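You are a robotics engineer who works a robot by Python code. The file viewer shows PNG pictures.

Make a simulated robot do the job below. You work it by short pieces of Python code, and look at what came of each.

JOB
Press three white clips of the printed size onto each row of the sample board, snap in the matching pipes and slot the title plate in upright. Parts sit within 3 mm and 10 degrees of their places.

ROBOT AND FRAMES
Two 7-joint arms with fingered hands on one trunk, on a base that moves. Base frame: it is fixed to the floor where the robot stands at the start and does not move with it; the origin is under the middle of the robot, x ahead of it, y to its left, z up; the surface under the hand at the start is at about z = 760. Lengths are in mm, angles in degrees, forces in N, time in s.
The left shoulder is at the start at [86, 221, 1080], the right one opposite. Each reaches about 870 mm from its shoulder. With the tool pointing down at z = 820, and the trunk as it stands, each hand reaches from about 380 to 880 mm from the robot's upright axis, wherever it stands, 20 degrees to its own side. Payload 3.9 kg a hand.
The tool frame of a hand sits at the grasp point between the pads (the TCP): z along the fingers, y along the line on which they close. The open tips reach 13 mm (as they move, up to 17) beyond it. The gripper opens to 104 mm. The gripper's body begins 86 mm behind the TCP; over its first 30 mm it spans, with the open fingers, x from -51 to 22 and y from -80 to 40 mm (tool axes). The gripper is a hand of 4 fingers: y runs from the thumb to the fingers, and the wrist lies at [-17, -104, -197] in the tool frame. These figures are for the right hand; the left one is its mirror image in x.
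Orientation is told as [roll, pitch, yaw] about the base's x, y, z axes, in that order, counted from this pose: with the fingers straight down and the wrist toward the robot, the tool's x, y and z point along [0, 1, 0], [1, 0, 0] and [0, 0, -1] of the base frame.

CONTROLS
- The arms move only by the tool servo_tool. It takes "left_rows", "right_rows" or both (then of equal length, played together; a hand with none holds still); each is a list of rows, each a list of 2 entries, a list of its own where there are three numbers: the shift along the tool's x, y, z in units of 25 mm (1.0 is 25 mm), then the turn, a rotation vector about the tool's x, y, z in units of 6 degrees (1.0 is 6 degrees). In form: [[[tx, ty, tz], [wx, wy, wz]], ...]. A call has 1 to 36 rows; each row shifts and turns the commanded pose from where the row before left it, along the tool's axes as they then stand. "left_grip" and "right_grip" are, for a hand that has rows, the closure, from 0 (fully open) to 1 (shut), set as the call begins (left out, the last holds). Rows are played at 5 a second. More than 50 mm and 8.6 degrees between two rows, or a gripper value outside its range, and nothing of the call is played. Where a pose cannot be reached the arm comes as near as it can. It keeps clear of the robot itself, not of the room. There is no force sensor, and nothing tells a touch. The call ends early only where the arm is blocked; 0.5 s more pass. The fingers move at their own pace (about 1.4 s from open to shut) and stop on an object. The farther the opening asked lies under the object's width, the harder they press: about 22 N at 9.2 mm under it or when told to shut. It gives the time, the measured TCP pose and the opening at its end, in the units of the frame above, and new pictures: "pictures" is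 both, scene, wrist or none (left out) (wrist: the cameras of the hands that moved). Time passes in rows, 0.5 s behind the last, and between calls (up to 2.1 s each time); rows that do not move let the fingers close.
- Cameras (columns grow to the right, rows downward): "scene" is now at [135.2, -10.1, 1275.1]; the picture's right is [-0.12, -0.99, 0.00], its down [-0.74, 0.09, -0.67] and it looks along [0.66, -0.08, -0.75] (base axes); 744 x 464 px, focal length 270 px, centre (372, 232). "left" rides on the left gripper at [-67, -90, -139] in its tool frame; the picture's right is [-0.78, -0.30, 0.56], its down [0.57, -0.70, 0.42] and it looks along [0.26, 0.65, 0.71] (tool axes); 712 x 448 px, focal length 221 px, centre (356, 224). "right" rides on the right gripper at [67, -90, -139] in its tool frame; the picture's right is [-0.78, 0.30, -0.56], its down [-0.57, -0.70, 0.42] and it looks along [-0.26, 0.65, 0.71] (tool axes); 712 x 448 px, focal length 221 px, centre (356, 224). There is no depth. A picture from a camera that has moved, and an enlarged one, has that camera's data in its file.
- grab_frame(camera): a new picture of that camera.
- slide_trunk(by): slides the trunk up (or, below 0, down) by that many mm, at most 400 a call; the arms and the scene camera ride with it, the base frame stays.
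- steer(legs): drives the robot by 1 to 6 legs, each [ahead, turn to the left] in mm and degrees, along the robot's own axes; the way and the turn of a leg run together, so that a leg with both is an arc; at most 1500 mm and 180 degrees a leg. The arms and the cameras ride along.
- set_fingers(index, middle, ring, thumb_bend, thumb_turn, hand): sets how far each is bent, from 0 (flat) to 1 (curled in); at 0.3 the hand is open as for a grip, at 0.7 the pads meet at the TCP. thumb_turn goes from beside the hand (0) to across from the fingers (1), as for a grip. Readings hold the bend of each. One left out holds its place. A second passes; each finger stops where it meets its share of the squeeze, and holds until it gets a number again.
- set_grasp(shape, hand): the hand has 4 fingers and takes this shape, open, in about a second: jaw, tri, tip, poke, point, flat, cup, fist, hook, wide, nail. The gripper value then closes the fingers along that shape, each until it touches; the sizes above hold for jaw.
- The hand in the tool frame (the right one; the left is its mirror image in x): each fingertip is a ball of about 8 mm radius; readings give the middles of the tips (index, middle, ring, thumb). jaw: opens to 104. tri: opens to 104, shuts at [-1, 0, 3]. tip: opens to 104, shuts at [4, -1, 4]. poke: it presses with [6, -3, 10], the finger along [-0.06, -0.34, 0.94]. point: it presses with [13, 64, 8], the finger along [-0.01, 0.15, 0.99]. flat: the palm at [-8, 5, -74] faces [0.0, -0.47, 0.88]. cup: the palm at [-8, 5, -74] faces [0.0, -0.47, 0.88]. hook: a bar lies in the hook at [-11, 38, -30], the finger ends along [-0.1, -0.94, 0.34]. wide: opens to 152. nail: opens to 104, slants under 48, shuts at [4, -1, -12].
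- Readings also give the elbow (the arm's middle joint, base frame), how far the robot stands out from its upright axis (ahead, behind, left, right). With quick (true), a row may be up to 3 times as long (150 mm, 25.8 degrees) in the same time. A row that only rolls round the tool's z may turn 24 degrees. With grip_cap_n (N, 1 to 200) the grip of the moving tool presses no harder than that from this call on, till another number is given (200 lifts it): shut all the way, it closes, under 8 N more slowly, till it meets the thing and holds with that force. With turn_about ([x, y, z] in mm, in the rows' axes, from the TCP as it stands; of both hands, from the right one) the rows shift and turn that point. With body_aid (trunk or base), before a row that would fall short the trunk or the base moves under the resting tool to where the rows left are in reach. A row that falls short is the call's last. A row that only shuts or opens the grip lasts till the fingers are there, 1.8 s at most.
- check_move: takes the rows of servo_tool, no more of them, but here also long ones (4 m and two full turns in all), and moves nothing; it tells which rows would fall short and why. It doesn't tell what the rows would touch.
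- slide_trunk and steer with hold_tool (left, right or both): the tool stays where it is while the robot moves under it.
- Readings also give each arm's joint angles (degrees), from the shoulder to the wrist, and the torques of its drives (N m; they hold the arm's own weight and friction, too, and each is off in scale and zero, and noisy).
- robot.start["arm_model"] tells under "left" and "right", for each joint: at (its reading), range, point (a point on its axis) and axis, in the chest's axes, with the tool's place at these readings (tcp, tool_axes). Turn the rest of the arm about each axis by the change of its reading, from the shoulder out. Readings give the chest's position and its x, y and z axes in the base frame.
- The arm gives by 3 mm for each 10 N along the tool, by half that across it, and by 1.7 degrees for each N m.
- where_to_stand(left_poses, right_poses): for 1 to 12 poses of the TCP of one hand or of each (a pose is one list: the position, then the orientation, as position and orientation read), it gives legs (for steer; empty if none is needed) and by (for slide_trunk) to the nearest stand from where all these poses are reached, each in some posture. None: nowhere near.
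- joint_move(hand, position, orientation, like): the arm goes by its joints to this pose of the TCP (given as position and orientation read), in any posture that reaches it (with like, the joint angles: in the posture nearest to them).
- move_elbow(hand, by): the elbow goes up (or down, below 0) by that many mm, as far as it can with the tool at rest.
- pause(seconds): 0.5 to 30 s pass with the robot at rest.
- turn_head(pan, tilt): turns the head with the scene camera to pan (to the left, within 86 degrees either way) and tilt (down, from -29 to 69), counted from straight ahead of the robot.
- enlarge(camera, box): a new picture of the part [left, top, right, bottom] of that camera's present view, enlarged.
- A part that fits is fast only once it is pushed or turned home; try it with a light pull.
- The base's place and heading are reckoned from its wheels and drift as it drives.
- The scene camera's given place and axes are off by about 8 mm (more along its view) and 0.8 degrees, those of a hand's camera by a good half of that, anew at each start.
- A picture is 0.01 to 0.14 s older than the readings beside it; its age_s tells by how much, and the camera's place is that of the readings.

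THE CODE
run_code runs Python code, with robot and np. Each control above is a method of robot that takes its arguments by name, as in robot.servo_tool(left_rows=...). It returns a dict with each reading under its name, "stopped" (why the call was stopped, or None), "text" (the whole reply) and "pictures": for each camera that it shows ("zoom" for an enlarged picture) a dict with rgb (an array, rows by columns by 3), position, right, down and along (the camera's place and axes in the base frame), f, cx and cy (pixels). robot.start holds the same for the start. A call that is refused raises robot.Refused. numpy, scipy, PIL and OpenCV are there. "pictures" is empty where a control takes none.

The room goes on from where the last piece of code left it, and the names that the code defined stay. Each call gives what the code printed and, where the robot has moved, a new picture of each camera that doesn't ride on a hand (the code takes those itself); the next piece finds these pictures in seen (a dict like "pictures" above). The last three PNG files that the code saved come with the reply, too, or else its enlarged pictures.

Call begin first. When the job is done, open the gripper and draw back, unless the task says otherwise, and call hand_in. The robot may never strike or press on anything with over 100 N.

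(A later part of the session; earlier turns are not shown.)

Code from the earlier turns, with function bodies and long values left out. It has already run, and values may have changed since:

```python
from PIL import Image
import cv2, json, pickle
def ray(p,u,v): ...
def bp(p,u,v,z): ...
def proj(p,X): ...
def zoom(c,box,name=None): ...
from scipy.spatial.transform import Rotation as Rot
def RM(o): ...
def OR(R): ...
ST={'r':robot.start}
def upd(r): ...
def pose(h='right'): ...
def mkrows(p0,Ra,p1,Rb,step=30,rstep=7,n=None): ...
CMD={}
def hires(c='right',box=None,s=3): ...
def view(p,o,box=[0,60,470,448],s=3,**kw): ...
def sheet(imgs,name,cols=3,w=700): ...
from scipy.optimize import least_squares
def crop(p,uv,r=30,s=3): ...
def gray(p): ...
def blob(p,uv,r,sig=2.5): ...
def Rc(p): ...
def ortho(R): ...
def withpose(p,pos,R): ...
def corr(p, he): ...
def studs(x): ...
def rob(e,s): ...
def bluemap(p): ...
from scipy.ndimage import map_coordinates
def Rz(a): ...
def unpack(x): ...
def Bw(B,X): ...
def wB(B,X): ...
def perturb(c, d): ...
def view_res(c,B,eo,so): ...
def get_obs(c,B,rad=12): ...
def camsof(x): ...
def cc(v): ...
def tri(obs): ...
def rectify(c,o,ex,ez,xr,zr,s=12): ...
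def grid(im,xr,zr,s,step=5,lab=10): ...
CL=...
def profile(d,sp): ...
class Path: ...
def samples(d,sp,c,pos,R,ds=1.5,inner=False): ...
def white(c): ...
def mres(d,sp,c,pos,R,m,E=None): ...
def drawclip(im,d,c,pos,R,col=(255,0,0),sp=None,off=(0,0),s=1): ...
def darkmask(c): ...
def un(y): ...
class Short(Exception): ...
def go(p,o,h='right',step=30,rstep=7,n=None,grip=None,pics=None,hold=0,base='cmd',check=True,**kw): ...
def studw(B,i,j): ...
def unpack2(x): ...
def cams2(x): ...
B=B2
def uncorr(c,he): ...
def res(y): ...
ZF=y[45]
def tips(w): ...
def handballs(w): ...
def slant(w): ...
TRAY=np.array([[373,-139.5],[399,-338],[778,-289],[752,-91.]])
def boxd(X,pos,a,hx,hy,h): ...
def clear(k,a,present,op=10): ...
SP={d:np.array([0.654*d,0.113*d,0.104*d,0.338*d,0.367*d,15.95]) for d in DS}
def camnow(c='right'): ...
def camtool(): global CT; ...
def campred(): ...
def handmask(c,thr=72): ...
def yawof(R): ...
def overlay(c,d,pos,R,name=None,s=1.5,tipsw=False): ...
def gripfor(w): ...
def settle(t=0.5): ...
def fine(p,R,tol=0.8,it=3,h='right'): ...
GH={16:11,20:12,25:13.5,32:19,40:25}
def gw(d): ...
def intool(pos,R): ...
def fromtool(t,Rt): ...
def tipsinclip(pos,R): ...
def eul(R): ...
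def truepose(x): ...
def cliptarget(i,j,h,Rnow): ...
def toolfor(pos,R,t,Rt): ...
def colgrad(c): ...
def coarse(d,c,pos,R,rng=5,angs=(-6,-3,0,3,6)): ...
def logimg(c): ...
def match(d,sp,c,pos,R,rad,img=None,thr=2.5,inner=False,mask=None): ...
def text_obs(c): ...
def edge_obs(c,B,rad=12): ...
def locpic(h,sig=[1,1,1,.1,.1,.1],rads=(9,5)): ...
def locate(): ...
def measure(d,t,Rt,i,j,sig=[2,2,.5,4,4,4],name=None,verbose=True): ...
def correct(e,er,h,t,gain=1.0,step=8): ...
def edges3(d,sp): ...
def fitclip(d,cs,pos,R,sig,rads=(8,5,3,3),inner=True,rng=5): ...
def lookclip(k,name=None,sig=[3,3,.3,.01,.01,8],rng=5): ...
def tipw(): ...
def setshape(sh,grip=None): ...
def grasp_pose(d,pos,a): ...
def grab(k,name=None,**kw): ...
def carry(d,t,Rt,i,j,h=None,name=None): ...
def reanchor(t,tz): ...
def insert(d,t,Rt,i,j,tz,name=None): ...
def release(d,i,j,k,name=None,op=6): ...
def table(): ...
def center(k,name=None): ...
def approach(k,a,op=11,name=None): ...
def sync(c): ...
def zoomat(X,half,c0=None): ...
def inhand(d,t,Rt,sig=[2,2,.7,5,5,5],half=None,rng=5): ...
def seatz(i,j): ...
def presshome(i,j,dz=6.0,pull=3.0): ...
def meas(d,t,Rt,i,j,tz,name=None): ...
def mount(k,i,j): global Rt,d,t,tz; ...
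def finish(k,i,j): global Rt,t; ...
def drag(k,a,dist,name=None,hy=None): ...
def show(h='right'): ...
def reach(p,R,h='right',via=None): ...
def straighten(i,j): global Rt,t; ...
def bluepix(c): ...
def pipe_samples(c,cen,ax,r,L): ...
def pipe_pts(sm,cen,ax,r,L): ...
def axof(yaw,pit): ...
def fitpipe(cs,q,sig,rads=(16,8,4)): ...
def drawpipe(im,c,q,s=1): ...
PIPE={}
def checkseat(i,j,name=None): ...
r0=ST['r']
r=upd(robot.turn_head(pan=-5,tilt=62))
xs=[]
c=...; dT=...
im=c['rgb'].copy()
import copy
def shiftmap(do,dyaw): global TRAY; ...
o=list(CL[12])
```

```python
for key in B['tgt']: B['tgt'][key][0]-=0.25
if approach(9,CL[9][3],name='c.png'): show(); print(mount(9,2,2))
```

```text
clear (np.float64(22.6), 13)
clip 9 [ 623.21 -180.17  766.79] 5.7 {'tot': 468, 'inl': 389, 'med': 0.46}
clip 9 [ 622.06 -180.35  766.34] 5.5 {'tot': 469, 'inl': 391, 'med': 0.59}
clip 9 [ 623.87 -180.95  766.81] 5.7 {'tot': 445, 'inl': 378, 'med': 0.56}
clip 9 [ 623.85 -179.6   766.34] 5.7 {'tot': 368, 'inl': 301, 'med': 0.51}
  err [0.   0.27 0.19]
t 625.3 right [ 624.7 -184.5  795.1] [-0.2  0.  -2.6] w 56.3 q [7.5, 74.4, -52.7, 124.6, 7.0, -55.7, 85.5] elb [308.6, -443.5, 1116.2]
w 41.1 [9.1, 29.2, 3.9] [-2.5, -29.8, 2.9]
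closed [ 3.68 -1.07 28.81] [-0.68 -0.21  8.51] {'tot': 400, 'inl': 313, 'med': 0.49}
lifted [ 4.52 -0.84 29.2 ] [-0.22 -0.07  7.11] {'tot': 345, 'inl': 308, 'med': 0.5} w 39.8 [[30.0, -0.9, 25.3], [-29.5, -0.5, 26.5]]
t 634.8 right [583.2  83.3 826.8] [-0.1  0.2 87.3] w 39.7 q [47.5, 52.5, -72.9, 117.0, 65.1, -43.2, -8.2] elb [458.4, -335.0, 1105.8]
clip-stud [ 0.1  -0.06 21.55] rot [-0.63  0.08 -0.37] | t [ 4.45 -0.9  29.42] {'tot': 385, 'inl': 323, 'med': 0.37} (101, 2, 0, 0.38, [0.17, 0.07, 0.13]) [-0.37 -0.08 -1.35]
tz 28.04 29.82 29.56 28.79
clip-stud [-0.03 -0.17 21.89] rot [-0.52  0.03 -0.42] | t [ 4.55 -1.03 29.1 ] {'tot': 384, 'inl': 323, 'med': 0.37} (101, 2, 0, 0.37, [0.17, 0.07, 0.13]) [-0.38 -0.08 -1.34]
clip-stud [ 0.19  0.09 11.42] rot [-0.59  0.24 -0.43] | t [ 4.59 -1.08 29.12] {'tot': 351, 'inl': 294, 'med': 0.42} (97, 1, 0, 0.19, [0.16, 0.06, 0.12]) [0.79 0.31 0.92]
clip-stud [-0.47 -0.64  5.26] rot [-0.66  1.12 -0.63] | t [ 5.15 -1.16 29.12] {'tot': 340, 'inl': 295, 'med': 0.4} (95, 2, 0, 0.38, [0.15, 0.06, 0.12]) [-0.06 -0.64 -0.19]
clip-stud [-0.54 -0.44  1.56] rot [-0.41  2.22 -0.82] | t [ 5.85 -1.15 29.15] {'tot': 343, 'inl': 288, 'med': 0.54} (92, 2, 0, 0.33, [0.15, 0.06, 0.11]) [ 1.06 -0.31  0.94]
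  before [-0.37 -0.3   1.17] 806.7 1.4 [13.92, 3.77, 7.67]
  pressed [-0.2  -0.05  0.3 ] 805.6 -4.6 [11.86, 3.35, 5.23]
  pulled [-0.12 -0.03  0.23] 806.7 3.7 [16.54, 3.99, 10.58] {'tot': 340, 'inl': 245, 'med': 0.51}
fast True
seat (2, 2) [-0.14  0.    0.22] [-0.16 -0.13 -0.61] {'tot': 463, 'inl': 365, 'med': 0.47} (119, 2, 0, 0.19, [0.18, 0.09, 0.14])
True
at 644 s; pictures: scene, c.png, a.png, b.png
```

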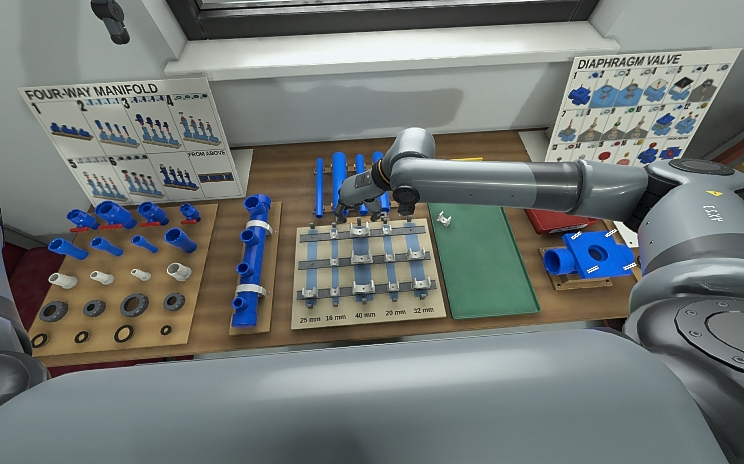

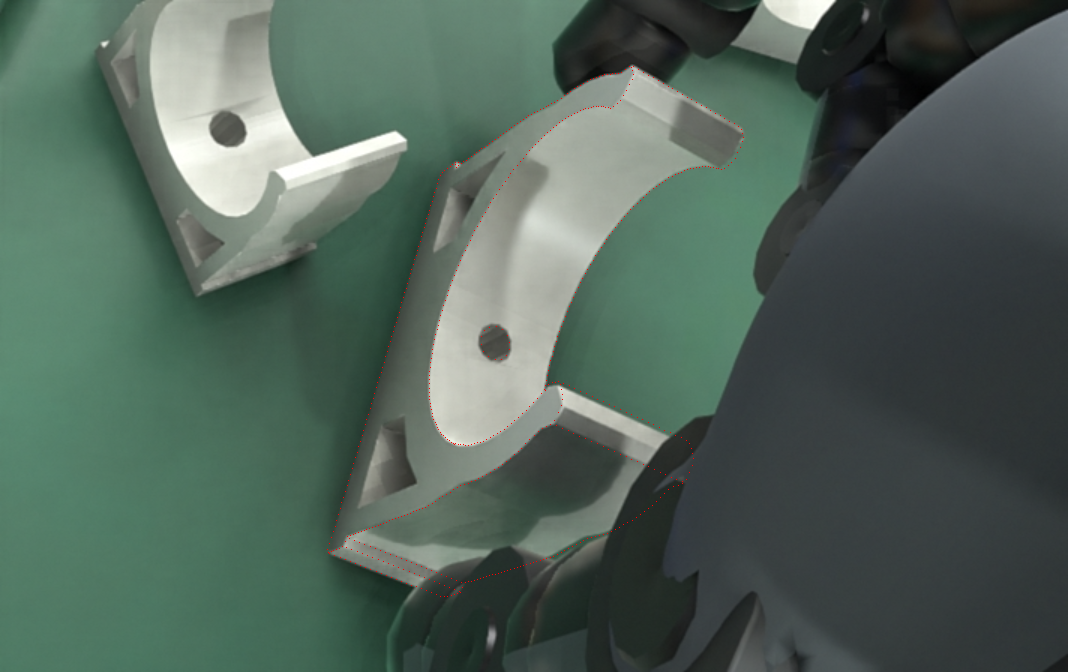

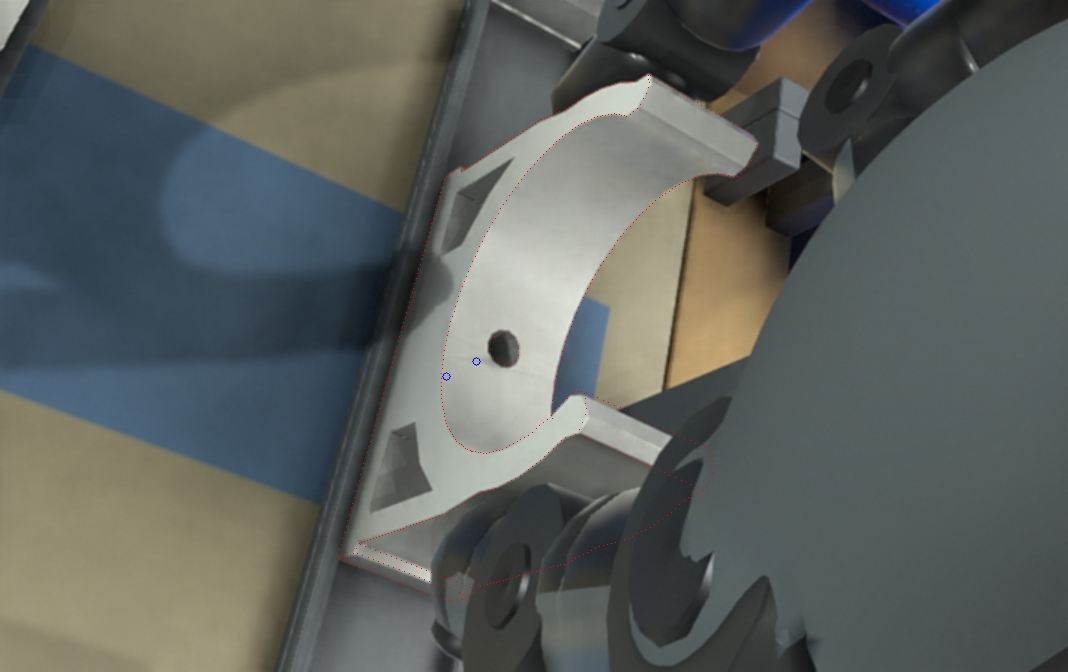

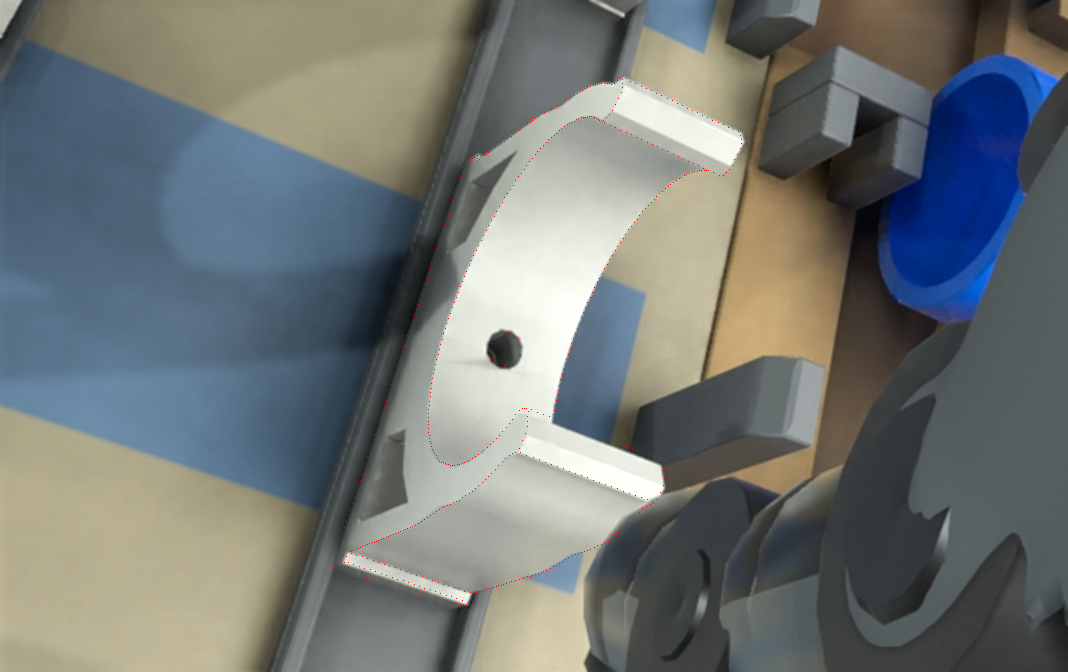

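```python
GH[32]=19.5
SP[32]=np.array([20.85,3.55,3.3,10.7,11.65,16.0])
if approach(13,CL[13][3]+180,name='c.png'): show(); print(mount(13,2,4))
```

```text
clear (np.float64(20.9), 14)
clip 13 [ 709.52 -210.72  766.97] 111.3 {'tot': 376, 'inl': 289, 'med': 0.39}
clip 13 [ 710.71 -210.72  766.56] 111.2 {'tot': 376, 'inl': 295, 'med': 0.43}
clip 13 [ 709.8  -210.61  766.72] 111.3 {'tot': 327, 'inl': 255, 'med': 0.41}
  err [ 0.42 -0.4  -0.63]
t 651.1 right [ 713.7 -209.3  790.4] [ -0.   -0.1 101.8] w 48.1 q [43.9, 62.0, -57.3, 74.2, 116.4, -67.9, -89.3] elb [436.6, -376.6, 1132.9]
w 32.8 [9.4, 23.4, 3.6] [-2.8, -26.4, 2.1]
closed [ 2.42 -1.39 23.66] [ -0.47   0.36 115.72] {'tot': 304, 'inl': 251, 'med': 0.4}
lifted [ 4.22 -1.69 23.67] [  0.43   0.1  111.89] {'tot': 312, 'inl': 249, 'med': 0.29} w 33.0 [[25.6, 0.9, 20.1], [-24.7, 0.0, 20.2]]
t 660.5 right [601.3 -48.9 821.4] [-0.3  0.  87.5] w 32.9 q [42.3, 72.0, -68.5, 120.3, 86.3, -38.1, -32.5] elb [411.0, -406.2, 1155.7]
clip-stud [ 1.71  0.46 20.84] rot [-0.42 -0.16  0.95] | t [ 3.67 -1.55 23.83] {'tot': 304, 'inl': 241, 'med': 0.39} (69, 1, 0, 0.31, [0.27, 0.12, 0.24]) [ 0.37  0.39 -0.55]
tz 23.38 23.61 23.94 23.38
clip-stud [ 1.58  0.35 21.18] rot [-0.36 -0.11  0.86] | t [ 3.79 -1.69 23.49] {'tot': 274, 'inl': 219, 'med': 0.31} (69, 1, 0, 0.31, [0.27, 0.12, 0.24]) [ 0.38  0.39 -0.56]
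clip-stud [-0.37  0.09 11.37] rot [-0.31 -0.01  0.03] | t [ 3.82 -1.69 23.47] {'tot': 307, 'inl': 244, 'med': 0.35} (67, 0, 0, 0.23, [0.24, 0.12, 0.23]) [-0.35 -0.21  1.07]
clip-stud [-0.48 -1.03  5.76] rot [-0.33  0.69 -0.05] | t [ 4.15 -1.69 23.56] {'tot': 310, 'inl': 244, 'med': 0.37} (65, 1, 0, 0.35, [0.21, 0.12, 0.22]) [-0.61 -0.05  0.42]
clip-stud [-0.58 -0.41  1.17] rot [-0.44  1.26 -0.06] | t [ 4.41 -1.77 23.45] {'tot': 284, 'inl': 203, 'med': 0.49} (64, 1, 0, 0.3, [0.21, 0.12, 0.22]) [-0.29  0.8   1.06]
  before [-0.35 -0.2   0.81] 800.7 0.4 [12.43, 6.05, 7.38]
  pressed [-0.23 -0.22  0.31] 799.4 -5.2 [9.45, 4.87, 3.99]
  pulled [-0.28 -0.16  0.47] 801.0 2.3 [14.72, 6.58, 9.81] {'tot': 319, 'inl': 214, 'med': 0.46}
fast False
False
at 667 s; pictures: scene, c.png, a.png
```

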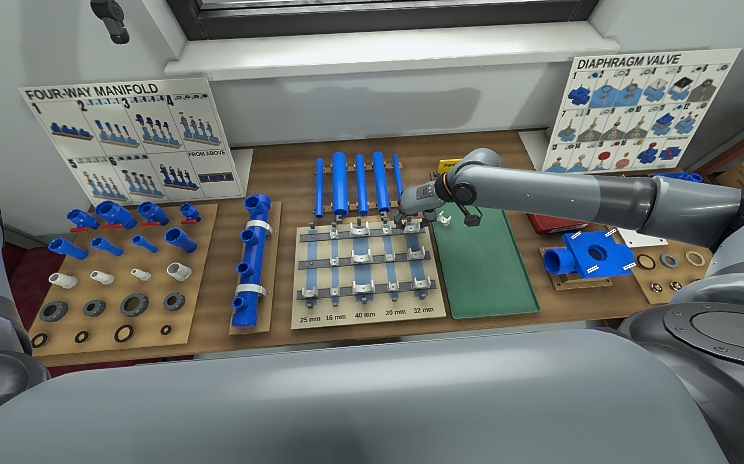

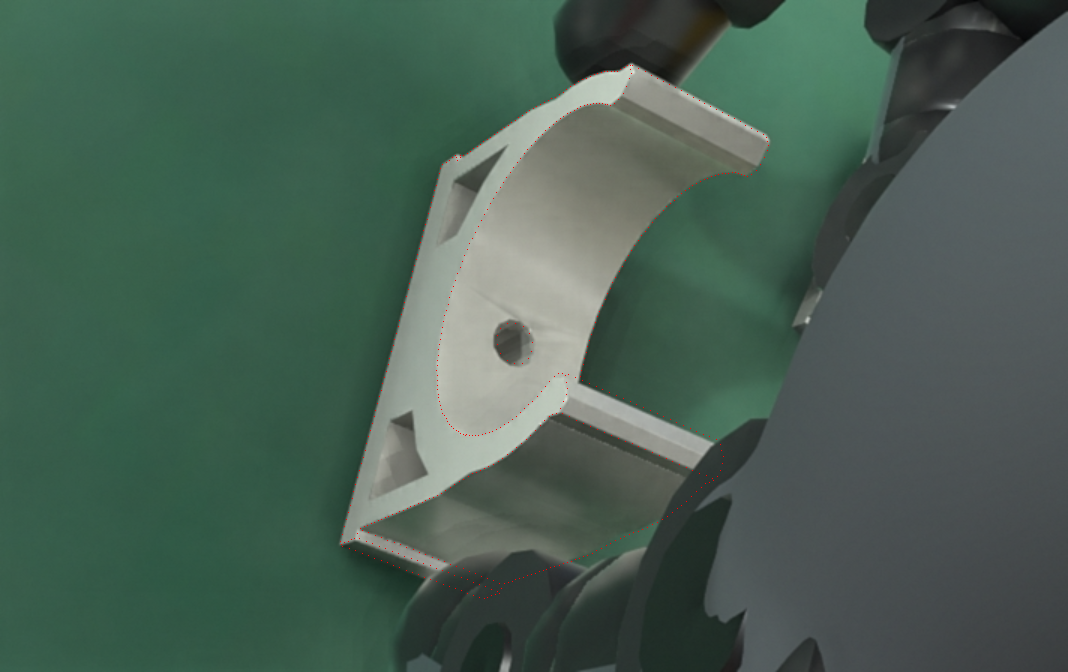

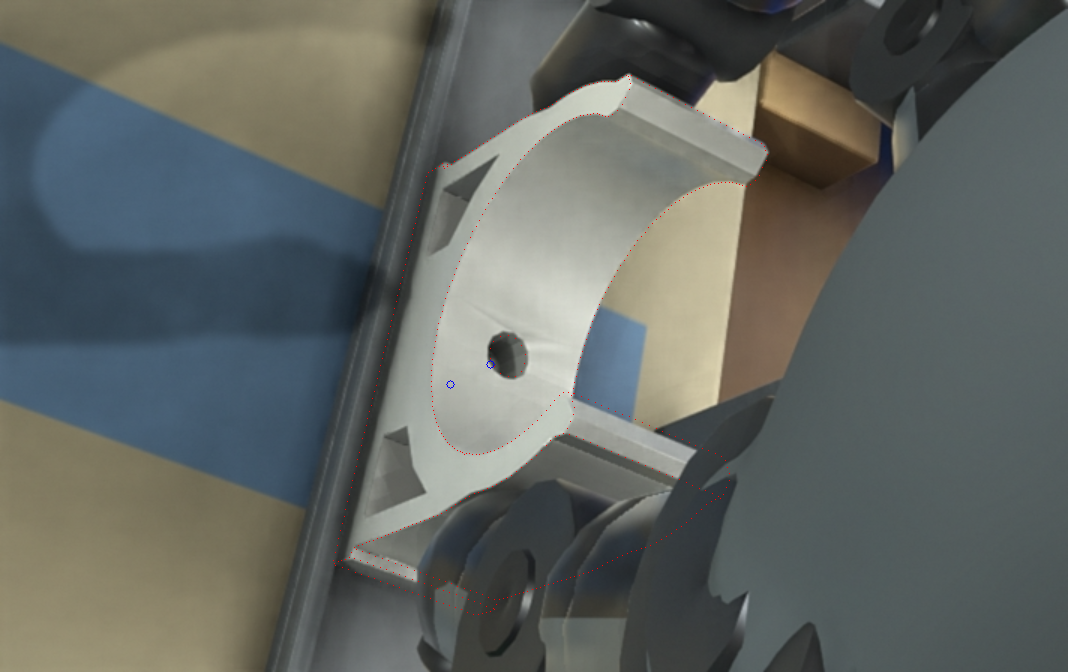

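```python
ok=presshome(2,4,dz=6.5,pull=3.2); print('fast',ok)
e,z,info=seatz(2,4); print(e)
if e[2]<0.8: release(32,2,4,13,'b.png')
table()
```

```text
before [-0.29 -0.21  0.5 ] 800.7 0.6 [14.12, 6.07, 8.35]
  pressed [-0.27 -0.21  0.35] 799.5 -5.1 [10.19, 5.15, 4.68]
  pulled [-0.35 -0.34  0.52] 801.2 2.6 [14.97, 5.54, 9.75] {'tot': 277, 'inl': 189, 'med': 0.44}
fast False
[-0.32 -0.25  0.49]
seat (2, 4) [-0.04  0.03  0.24] [ 0.12 -0.08  0.31] {'tot': 395, 'inl': 279, 'med': 0.64} (93, 0, 0, 0.32, [0.21, 0.1, 0.2])
10 [  25.   633.2 -139.9   49.8] [(50, '-0.2', 'rim')]
14 [  25.   746.7 -158.4  -85.2] [(95, '1.5', 'rim')]
at 674 s; pictures: scene, b.png
```

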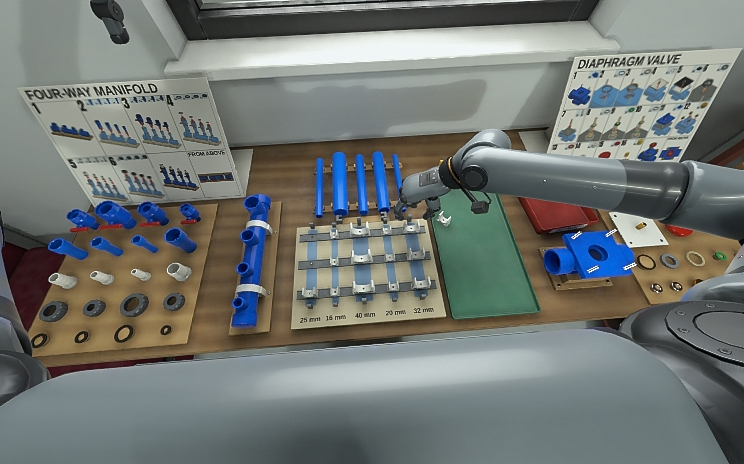

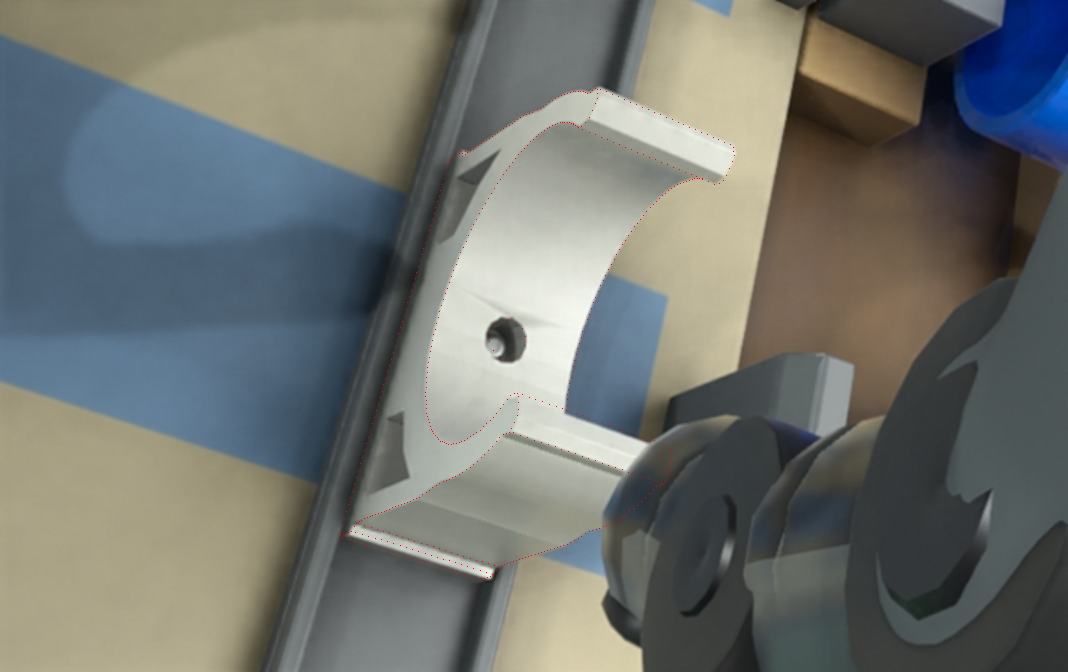

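```python
def presshome(i,j,dz=6.0,pull=3.2):
    p,Ra=CMD['right']; tq=lambda: ST['r']['right_joint torques'][:3]
    e,z0,info=seatz(i,j); q0=tq(); print('  before',e,round(z0,1),round(p[2]-z0,1),q0)
    zseat=z0-max(e[2],0); off=np.clip(p[2]-z0,-1,1.5)
    go([p[0],p[1],zseat+off-dz],Ra,step=2,hold=3); q1=tq(); e1,z1,info=seatz(i,j); print('  pressed',e1,round(z1,1),round(CMD['right'][0][2]-z1,1),q1)
    go([p[0],p[1],z1+0.5+max(off,0)+pull],Ra,step=2,hold=3); q2=tq(); e2,z2,info=seatz(i,j); print('  pulled',e2,round(z2,1),round(CMD['right'][0][2]-z2,1),q2,info)
    ok=e2[2]<0.8 and abs(e2[2]-e1[2])<0.6 and z2-z1<2.1
    go([p[0],p[1],z2+off],Ra,step=2,hold=1); return ok
if drag(10,CL[10][3],22,'c.png'):
    setshape('tip',gripfor(39))
    if approach(10,CL[10][3],name='c.png'): show(); print(mount(10,1,0))
```

```text
clip 10 [ 633.97 -139.45  766.85] 49.7 {'tot': 283, 'inl': 246, 'med': 0.28}
clip 10 [ 633.29 -139.83  766.82] 49.8 {'tot': 210, 'inl': 187, 'med': 0.27}
  in [-1.54 -0.67  0.86]
clip 10 [ 630.74 -142.32  766.67] 49.5 {'tot': 155, 'inl': 143, 'med': 0.41}
   [ 630.07 -141.32  768.83] [ 0.01  0.2  49.98] {'tot': 157, 'inl': 137, 'med': 0.46} [-2.31 -0.14 14.47]
   [ 626.79 -147.2   767.87] [-0.42 -0.48 52.34] {'tot': 158, 'inl': 147, 'med': 0.34} [-3.68  0.05 16.16]
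   [ 621.37 -153.17  767.18] [-0.11  0.2  53.96] {'tot': 152, 'inl': 138, 'med': 0.26} [-4.14  0.41 16.14]
clip 10 [ 622.63 -152.52  766.95] 54.0 {'tot': 268, 'inl': 255, 'med': 0.29}
clear (np.float64(8.1), 'rim')
clip 10 [ 622.45 -152.92  766.37] 53.8 {'tot': 347, 'inl': 277, 'med': 0.52}
clip 10 [ 622.04 -153.14  767.  ] 53.9 {'tot': 325, 'inl': 264, 'med': 0.53}
clip 10 [ 622.95 -152.07  766.72] 54.2 {'tot': 248, 'inl': 182, 'med': 0.38}
  err [ 1.06 -0.07  0.03]
t 698.3 right [ 625.9 -155.3  783.8] [-0.  -0.1 42.8] w 40.1 q [22.0, 82.3, -65.3, 120.5, 32.7, -23.1, 36.6] elb [341.8, -445.3, 1156.0]
w 25.3 [9.7, 20.3, 3.6] [-2.2, -20.2, 2.0]
closed [ 2.72 -0.11 16.94] [-0.74 -0.56 60.06] {'tot': 224, 'inl': 164, 'med': 0.34}
lifted [ 4.09 -0.18 16.94] [ 0.06  0.57 55.82] {'tot': 229, 'inl': 175, 'med': 0.34} w 24.7 [[21.1, 0.9, 13.6], [-19.9, 0.1, 14.9]]
t 708.8 right [494.1 192.3 814.7] [-0.3 -0.4 84.6] w 24.8 q [47.0, 34.5, -82.2, 115.7, 37.9, -47.9, 19.0] elb [470.2, -261.7, 1056.4]
clip-stud [ 0.79 -3.43 21.69] rot [-0.22  0.08 -0.12] | t [ 4.2  -0.32 16.84] {'tot': 204, 'inl': 169, 'med': 0.27} (72, 1, 1, 0.34, [0.09, 0.09, 0.13]) [-0.03 -0.62 -0.18]
tz 16.72 17.02 16.79 16.59
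clip-stud [ 0.71 -3.52 21.89] rot [-0.21  0.07 -0.16] | t [ 4.26 -0.43 16.65] {'tot': 202, 'inl': 168, 'med': 0.28} (72, 1, 1, 0.35, [0.09, 0.09, 0.13]) [-0.03 -0.63 -0.17]
clip-stud [-0.42  0.27 10.31] rot [-0.35  0.16  0.49] | t [ 4.02 -0.46 16.67] {'tot': 195, 'inl': 159, 'med': 0.3} (62, 0, 1, 0.16, [0.08, 0.07, 0.12]) [ 0.99 -0.1  -0.29]
clip-stud [-0.08 -0.11  5.27] rot [-0.37  0.4   0.5 ] | t [ 4.07 -0.61 16.62] {'tot': 191, 'inl': 157, 'med': 0.26} (63, 0, 1, 0.17, [0.08, 0.07, 0.12]) [-0.07 -0.64  0.87]
clip-stud [-0.03  0.02  0.47] rot [-0.07  0.37  0.63] | t [ 4.09 -0.44 16.68] {'tot': 163, 'inl': 111, 'med': 0.4} (63, 1, 1, 0.41, [0.07, 0.06, 0.11]) [ 0.98 -0.64  1.46]
  before [-0.02  0.03  0.44] 793.2 1.6 [12.48, -0.39, 7.12]
  pressed [-0.05 -0.03  0.11] 792.2 -3.9 [10.48, 0.91, 3.6]
  pulled [-0.15 -0.22  0.2 ] 793.4 3.9 [14.76, -1.34, 9.78] {'tot': 214, 'inl': 144, 'med': 0.44}
fast True
seat (1, 0) [ 0.   -0.14 -0.04] [-0.24 -0.11  0.56] {'tot': 309, 'inl': 235, 'med': 0.42} (79, 0, 1, 0.12, [0.13, 0.13, 0.14])
True
at 719 s; pictures: scene, c.png, a.png, b.png
```

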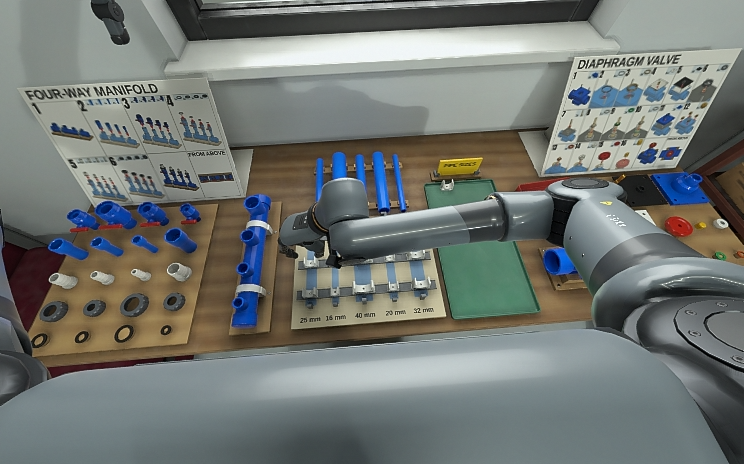

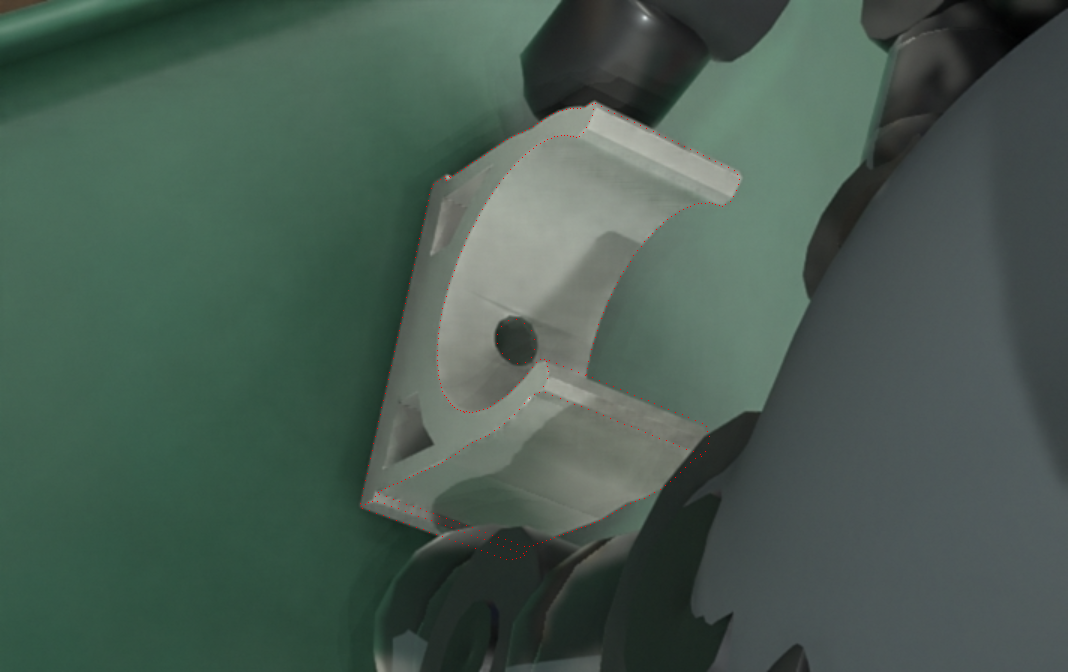

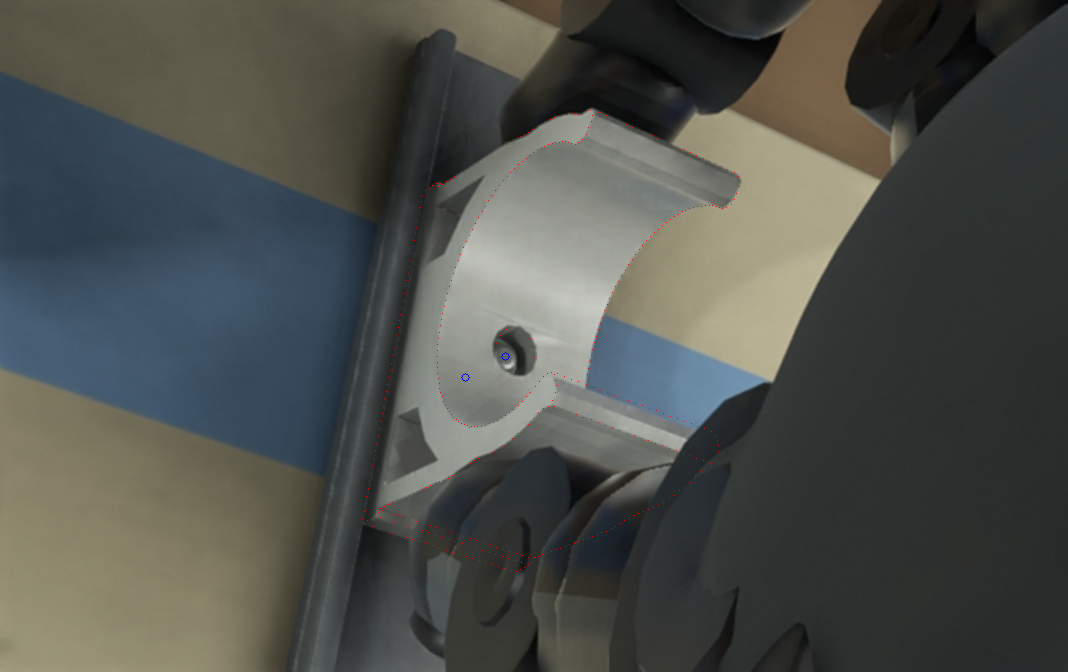

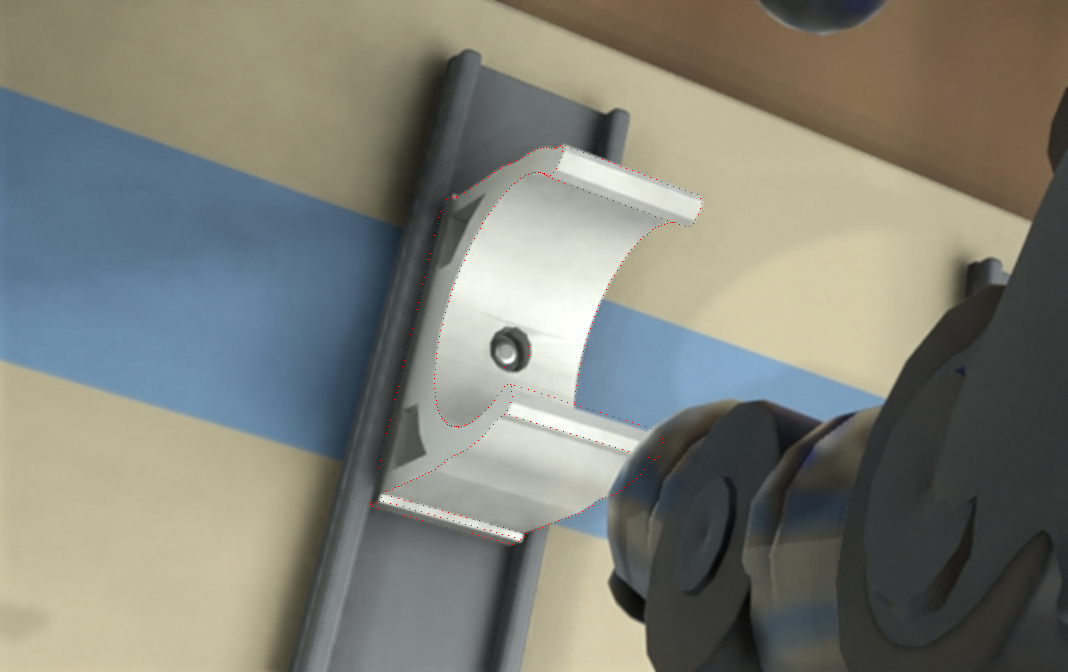

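```python
go(CMD['right'][0]+[0,0,55],CMD['right'][1]); go([640,-60,900],[0,0,40])
PV=[]
for p,o in [([720,-200,880],[0,0,0]),([790,-260,890],[0,0,5]),([770,-150,890],[0,0,-25]),([770,-190,895],[0,0,55])]:
    m=reach(p,o)
    if not m.startswith('every'): print(p,m); continue
    PV.append(cc(view(p,o,box=[60,120,420,448])))
sheet([v['rgb'] for v in PV],'a.png',2,900)
```

```text
t 724.5 right [ 720.  -203.6  882.1] [-0.1  0.1  0. ] w 36.1 q [26.5, 80.7, -52.5, 119.8, 32.3, -52.9, 72.2] elb [360.6, -440.9, 1166.4]
t 726.7 right [ 790.2 -262.1  890.4] [ 0.1 -0.1  5.2] w 36.1 q [33.9, 79.1, -53.1, 103.2, 49.3, -43.2, 50.2] elb [381.6, -433.8, 1173.5]
t 729.0 right [ 771.5 -151.7  888.8] [  0.1  -0.2 -25.1] w 36.1 q [38.9, 60.0, -55.7, 107.7, 28.1, -79.8, 90.2] elb [426.3, -376.5, 1110.0]
t 732.8 right [ 769.9 -190.8  893.9] [-0.3 -0.2 55.1] w 36.1 q [45.1, 76.5, -56.5, 97.7, 98.1, -42.3, -25.4] elb [406.7, -417.8, 1183.8]
at 733 s; pictures: scene, a.png
```

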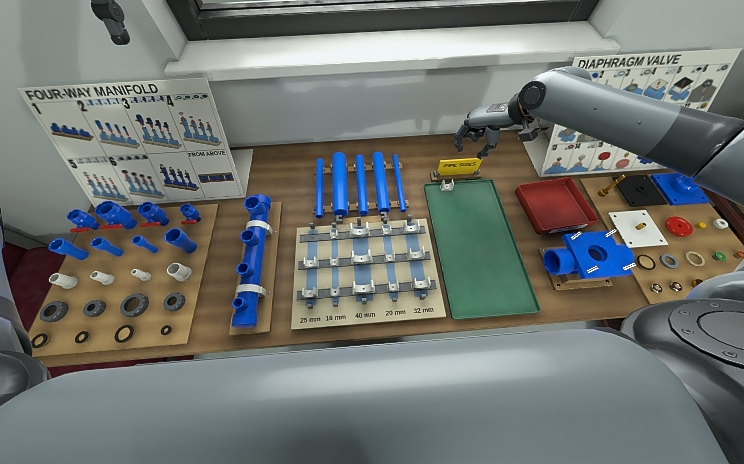

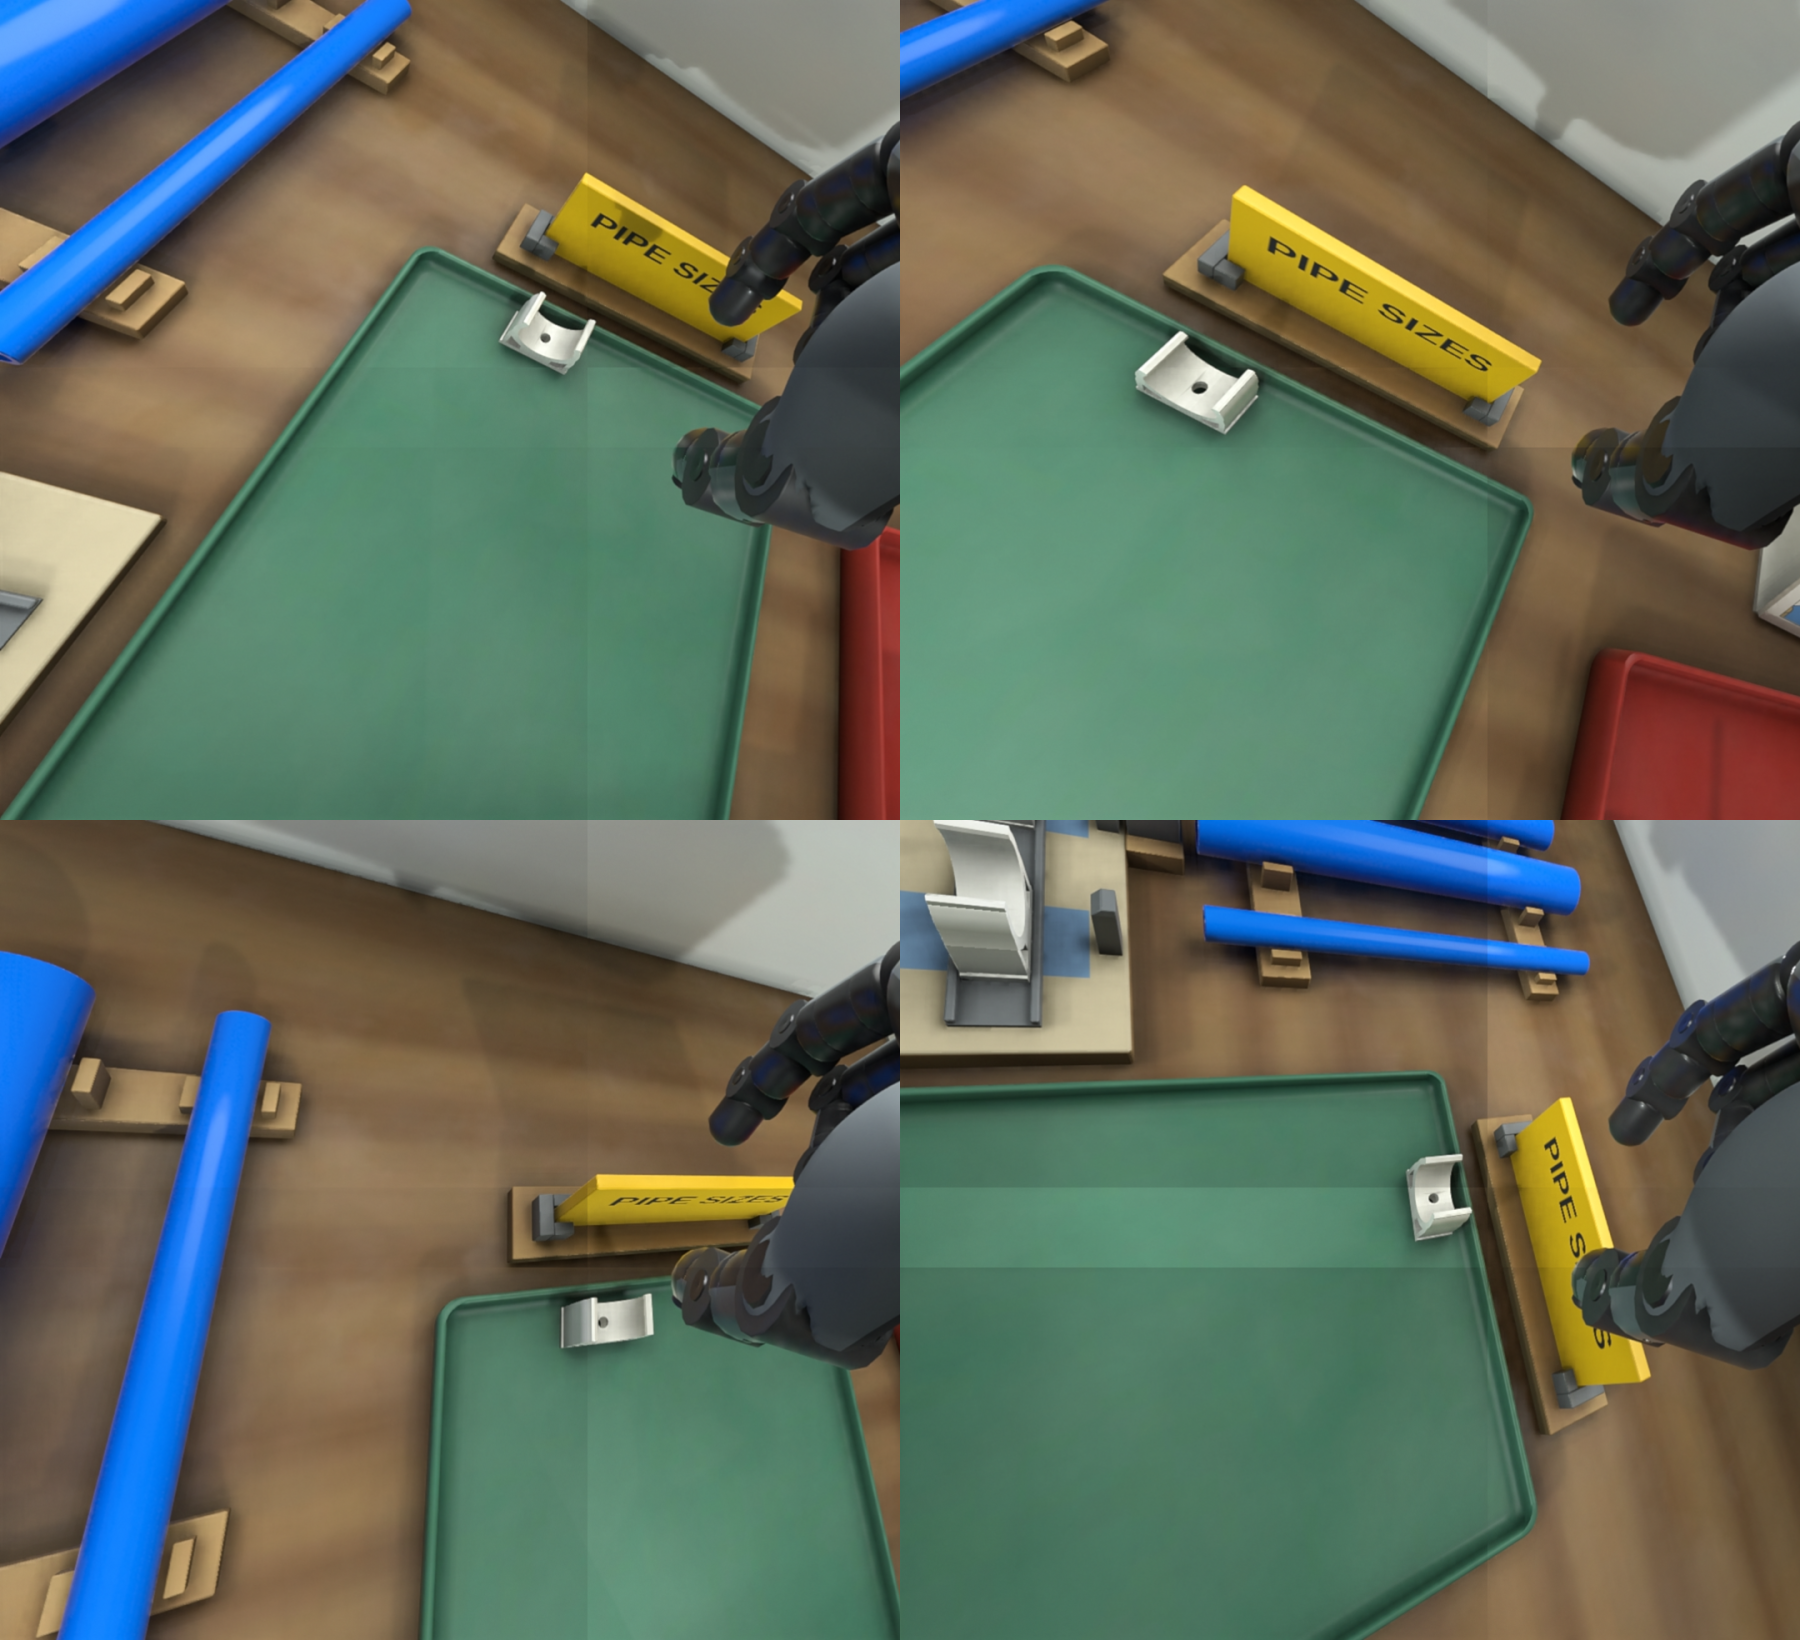

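```python
k2=1080/900
TL,e1=tri([(PV[0],np.array([583,178])*k2),(PV[1],np.array([1232-900,194])*k2),(PV[2],np.array([596,1189-820])*k2),(PV[3],np.array([1561-900,1099-820])*k2)])
TR,e2=tri([(PV[0],np.array([798,308])*k2),(PV[1],np.array([1536-900,372])*k2),(PV[3],np.array([1642-900,1381-820])*k2)])
print(TL,e1,TR,e2,np.linalg.norm(TL-TR))
def yel(c):
    if 'ye' not in c:
        a=cv2.GaussianBlur(np.asarray(c['rgb']).astype(np.float32),(0,0),0.8); c['ye']=np.clip((a[...,1]-a[...,2])/(a.max(2)+25),0.2,0.6)
    return c['ye']
def box_edges(dim):
    t_,w,h=dim; out=[]   # frame: x thickness, y width, z up from the TOP centre downwards
    hs=np.array([t_/2,w/2,h/2]); cen=np.array([0,0,-h/2])
    for a in range(3):
        b,c_=(a+1)%3,(a+2)%3
        for sb in(-1,1):
            for sc in(-1,1):
                p=np.zeros(3); p[b]=sb*hs[b]; p[c_]=sc*hs[c_]; v=np.zeros(3); v[a]=hs[a]; n1=np.zeros(3); n1[b]=sb; n2=np.zeros(3); n2[c_]=sc
                out.append((cen+p-v,cen+p+v,n1,n2))
    return [np.array(z) for z in zip(*out)]
def fitplate(cs,pos,R,dim,sig,rads=(14,7,4)):
    x=np.zeros(9); sig=np.array(sig,float); P=lambda x:(pos+x[:3],Rot.from_rotvec(x[3:6],degrees=True).as_matrix()@R,np.array(dim)+x[6:])
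    for rad in rads:
        p,Rr,dm=P(x); A,Bq,N1,N2=box_edges(dm); Ms=[]
        for c in cs:
            if 'mask' not in c: c['mask']=handmask(c)
            o=(c['position']-p)@Rr; m=(A+Bq)/2; sil=(((o-m)*N1).sum(1)>0)^(((o-m)*N2).sum(1)>0); I=[];Tt=[]
            for i_ in np.where(sil)[0]:
                k_=max(2,int(np.linalg.norm(Bq[i_]-A[i_])/2.5)); I+=[i_]*k_; Tt+=list((np.arange(k_)+.5)/k_)
            I=np.array(I);Tt=np.array(Tt); X=p+(A[I]+(Bq[I]-A[I])*Tt[:,None])@Rr.T; uv=proj(c,X); g=yel(c); H,W=g.shape
            t_=proj(c,p+Bq[I]@Rr.T)-proj(c,p+A[I]@Rr.T); t_/=np.linalg.norm(t_,axis=1)[:,None]; n=np.stack([t_[:,1],-t_[:,0]],1); n*=np.sign(((proj(c,X+(N1[I]+N2[I])@Rr.T*.3)-uv)*n).sum(1))[:,None]
            ok=(uv[:,0]>rad+5)&(uv[:,0]<W-rad-5)&(uv[:,1]>rad+5)&(uv[:,1]<H-rad-5); ok&=~c['mask'][np.clip(uv[:,1].astype(int),0,H-1),np.clip(uv[:,0].astype(int),0,W-1)]
            if ok.sum()<3: continue
            I,Tt,uv,n=I[ok],Tt[ok],uv[ok],n[ok]; ts=np.arange(-rad-2,rad+2.01,.5)
            prof=map_coordinates(g,[uv[:,1:2]-.5+ts*n[:,1:2],uv[:,0:1]-.5+ts*n[:,0:1]],order=1,mode='nearest'); gr=cv2.blur(-np.gradient(prof,axis=1)*2,(3,1))
            i=np.clip((gr*np.exp(-.5*(ts/rad)**2)).argmax(1),1,len(ts)-2); ar=np.arange(len(i)); a,b,c_=gr[ar,i-1],gr[ar,i],gr[ar,i+1]; off=np.clip(.5*(a-c_)/(a-2*b+c_-1e-9),-1,1)*.5; good=b>0.02
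            if good.sum(): Ms.append((c,I[good],Tt[good],(uv+n*(ts[i]+off)[:,None])[good],n[good]))
        def E(x):
            p,Rr,dm=P(x); A,Bq,_,_=box_edges(dm)
            return np.concatenate([((proj(c,p+(A[I]+(Bq[I]-A[I])*Tt[:,None])@Rr.T)-uv)*n).sum(1) for c,I,Tt,uv,n in Ms])
        x=least_squares(lambda x:np.concatenate([rob(E(x),max(1,rad/4))*.6,x/sig]),x).x
    e=E(x); return P(x)+(dict(n=len(e),inl=int((abs(e)<1.5).sum()),med=round(float(np.median(abs(e))),2)),)
def drawplate(im,c,p,Rr,dm,s=1):
    A,Bq,_,_=box_edges(dm)
    for a,b in zip(A,Bq): cv2.line(im,tuple(np.int32(proj(c,p+Rr@a)*s)),tuple(np.int32(proj(c,p+Rr@b)*s)),(255,0,0),1)
PLp,PLR,PLd,info=fitplate(PV,(TL+TR)/2+B['R']@[3,0,0],B['R'],[6,np.linalg.norm(TL-TR),50],[3,3,3,2,3,2,2,3,8]); print(PLp,eul(PLR),PLd,info,wB(B,PLp))
ims=[]
for c in PV: im=c['rgb'].copy(); drawplate(im,c,PLp,PLR,PLd); ims.append(im[150:750,350:])
sheet(ims,'a.png',2,730)
pg,Rg=grasp_pose(25,[CL[14][1],CL[14][2],ZF],CL[14][3]+180); hb=handballs(40); X=pg+hb[:,:3]@Rg.T
print((boxd(X,PLp-[0,0,PLd[2]],yawof(PLR),PLd[0]/2,PLd[1]/2,PLd[2])-hb[:,3]).min())
```

```text
[ 786.87 -131.2   833.29] [5.7, 4.7, 3.4, 4.5] [ 803.54 -248.74  831.07] [3.1, 4.0, 3.1] 118.73972091213842
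[ 796.46 -189.41  834.3 ] [0.09 1.67 7.32] [  5.44 118.1   57.14] {'n': 483, 'inl': 352, 'med': 0.73} [ 256.47 -297.05   60.3 ]
-8.242161719320636
at 733 s; pictures: a.png
```

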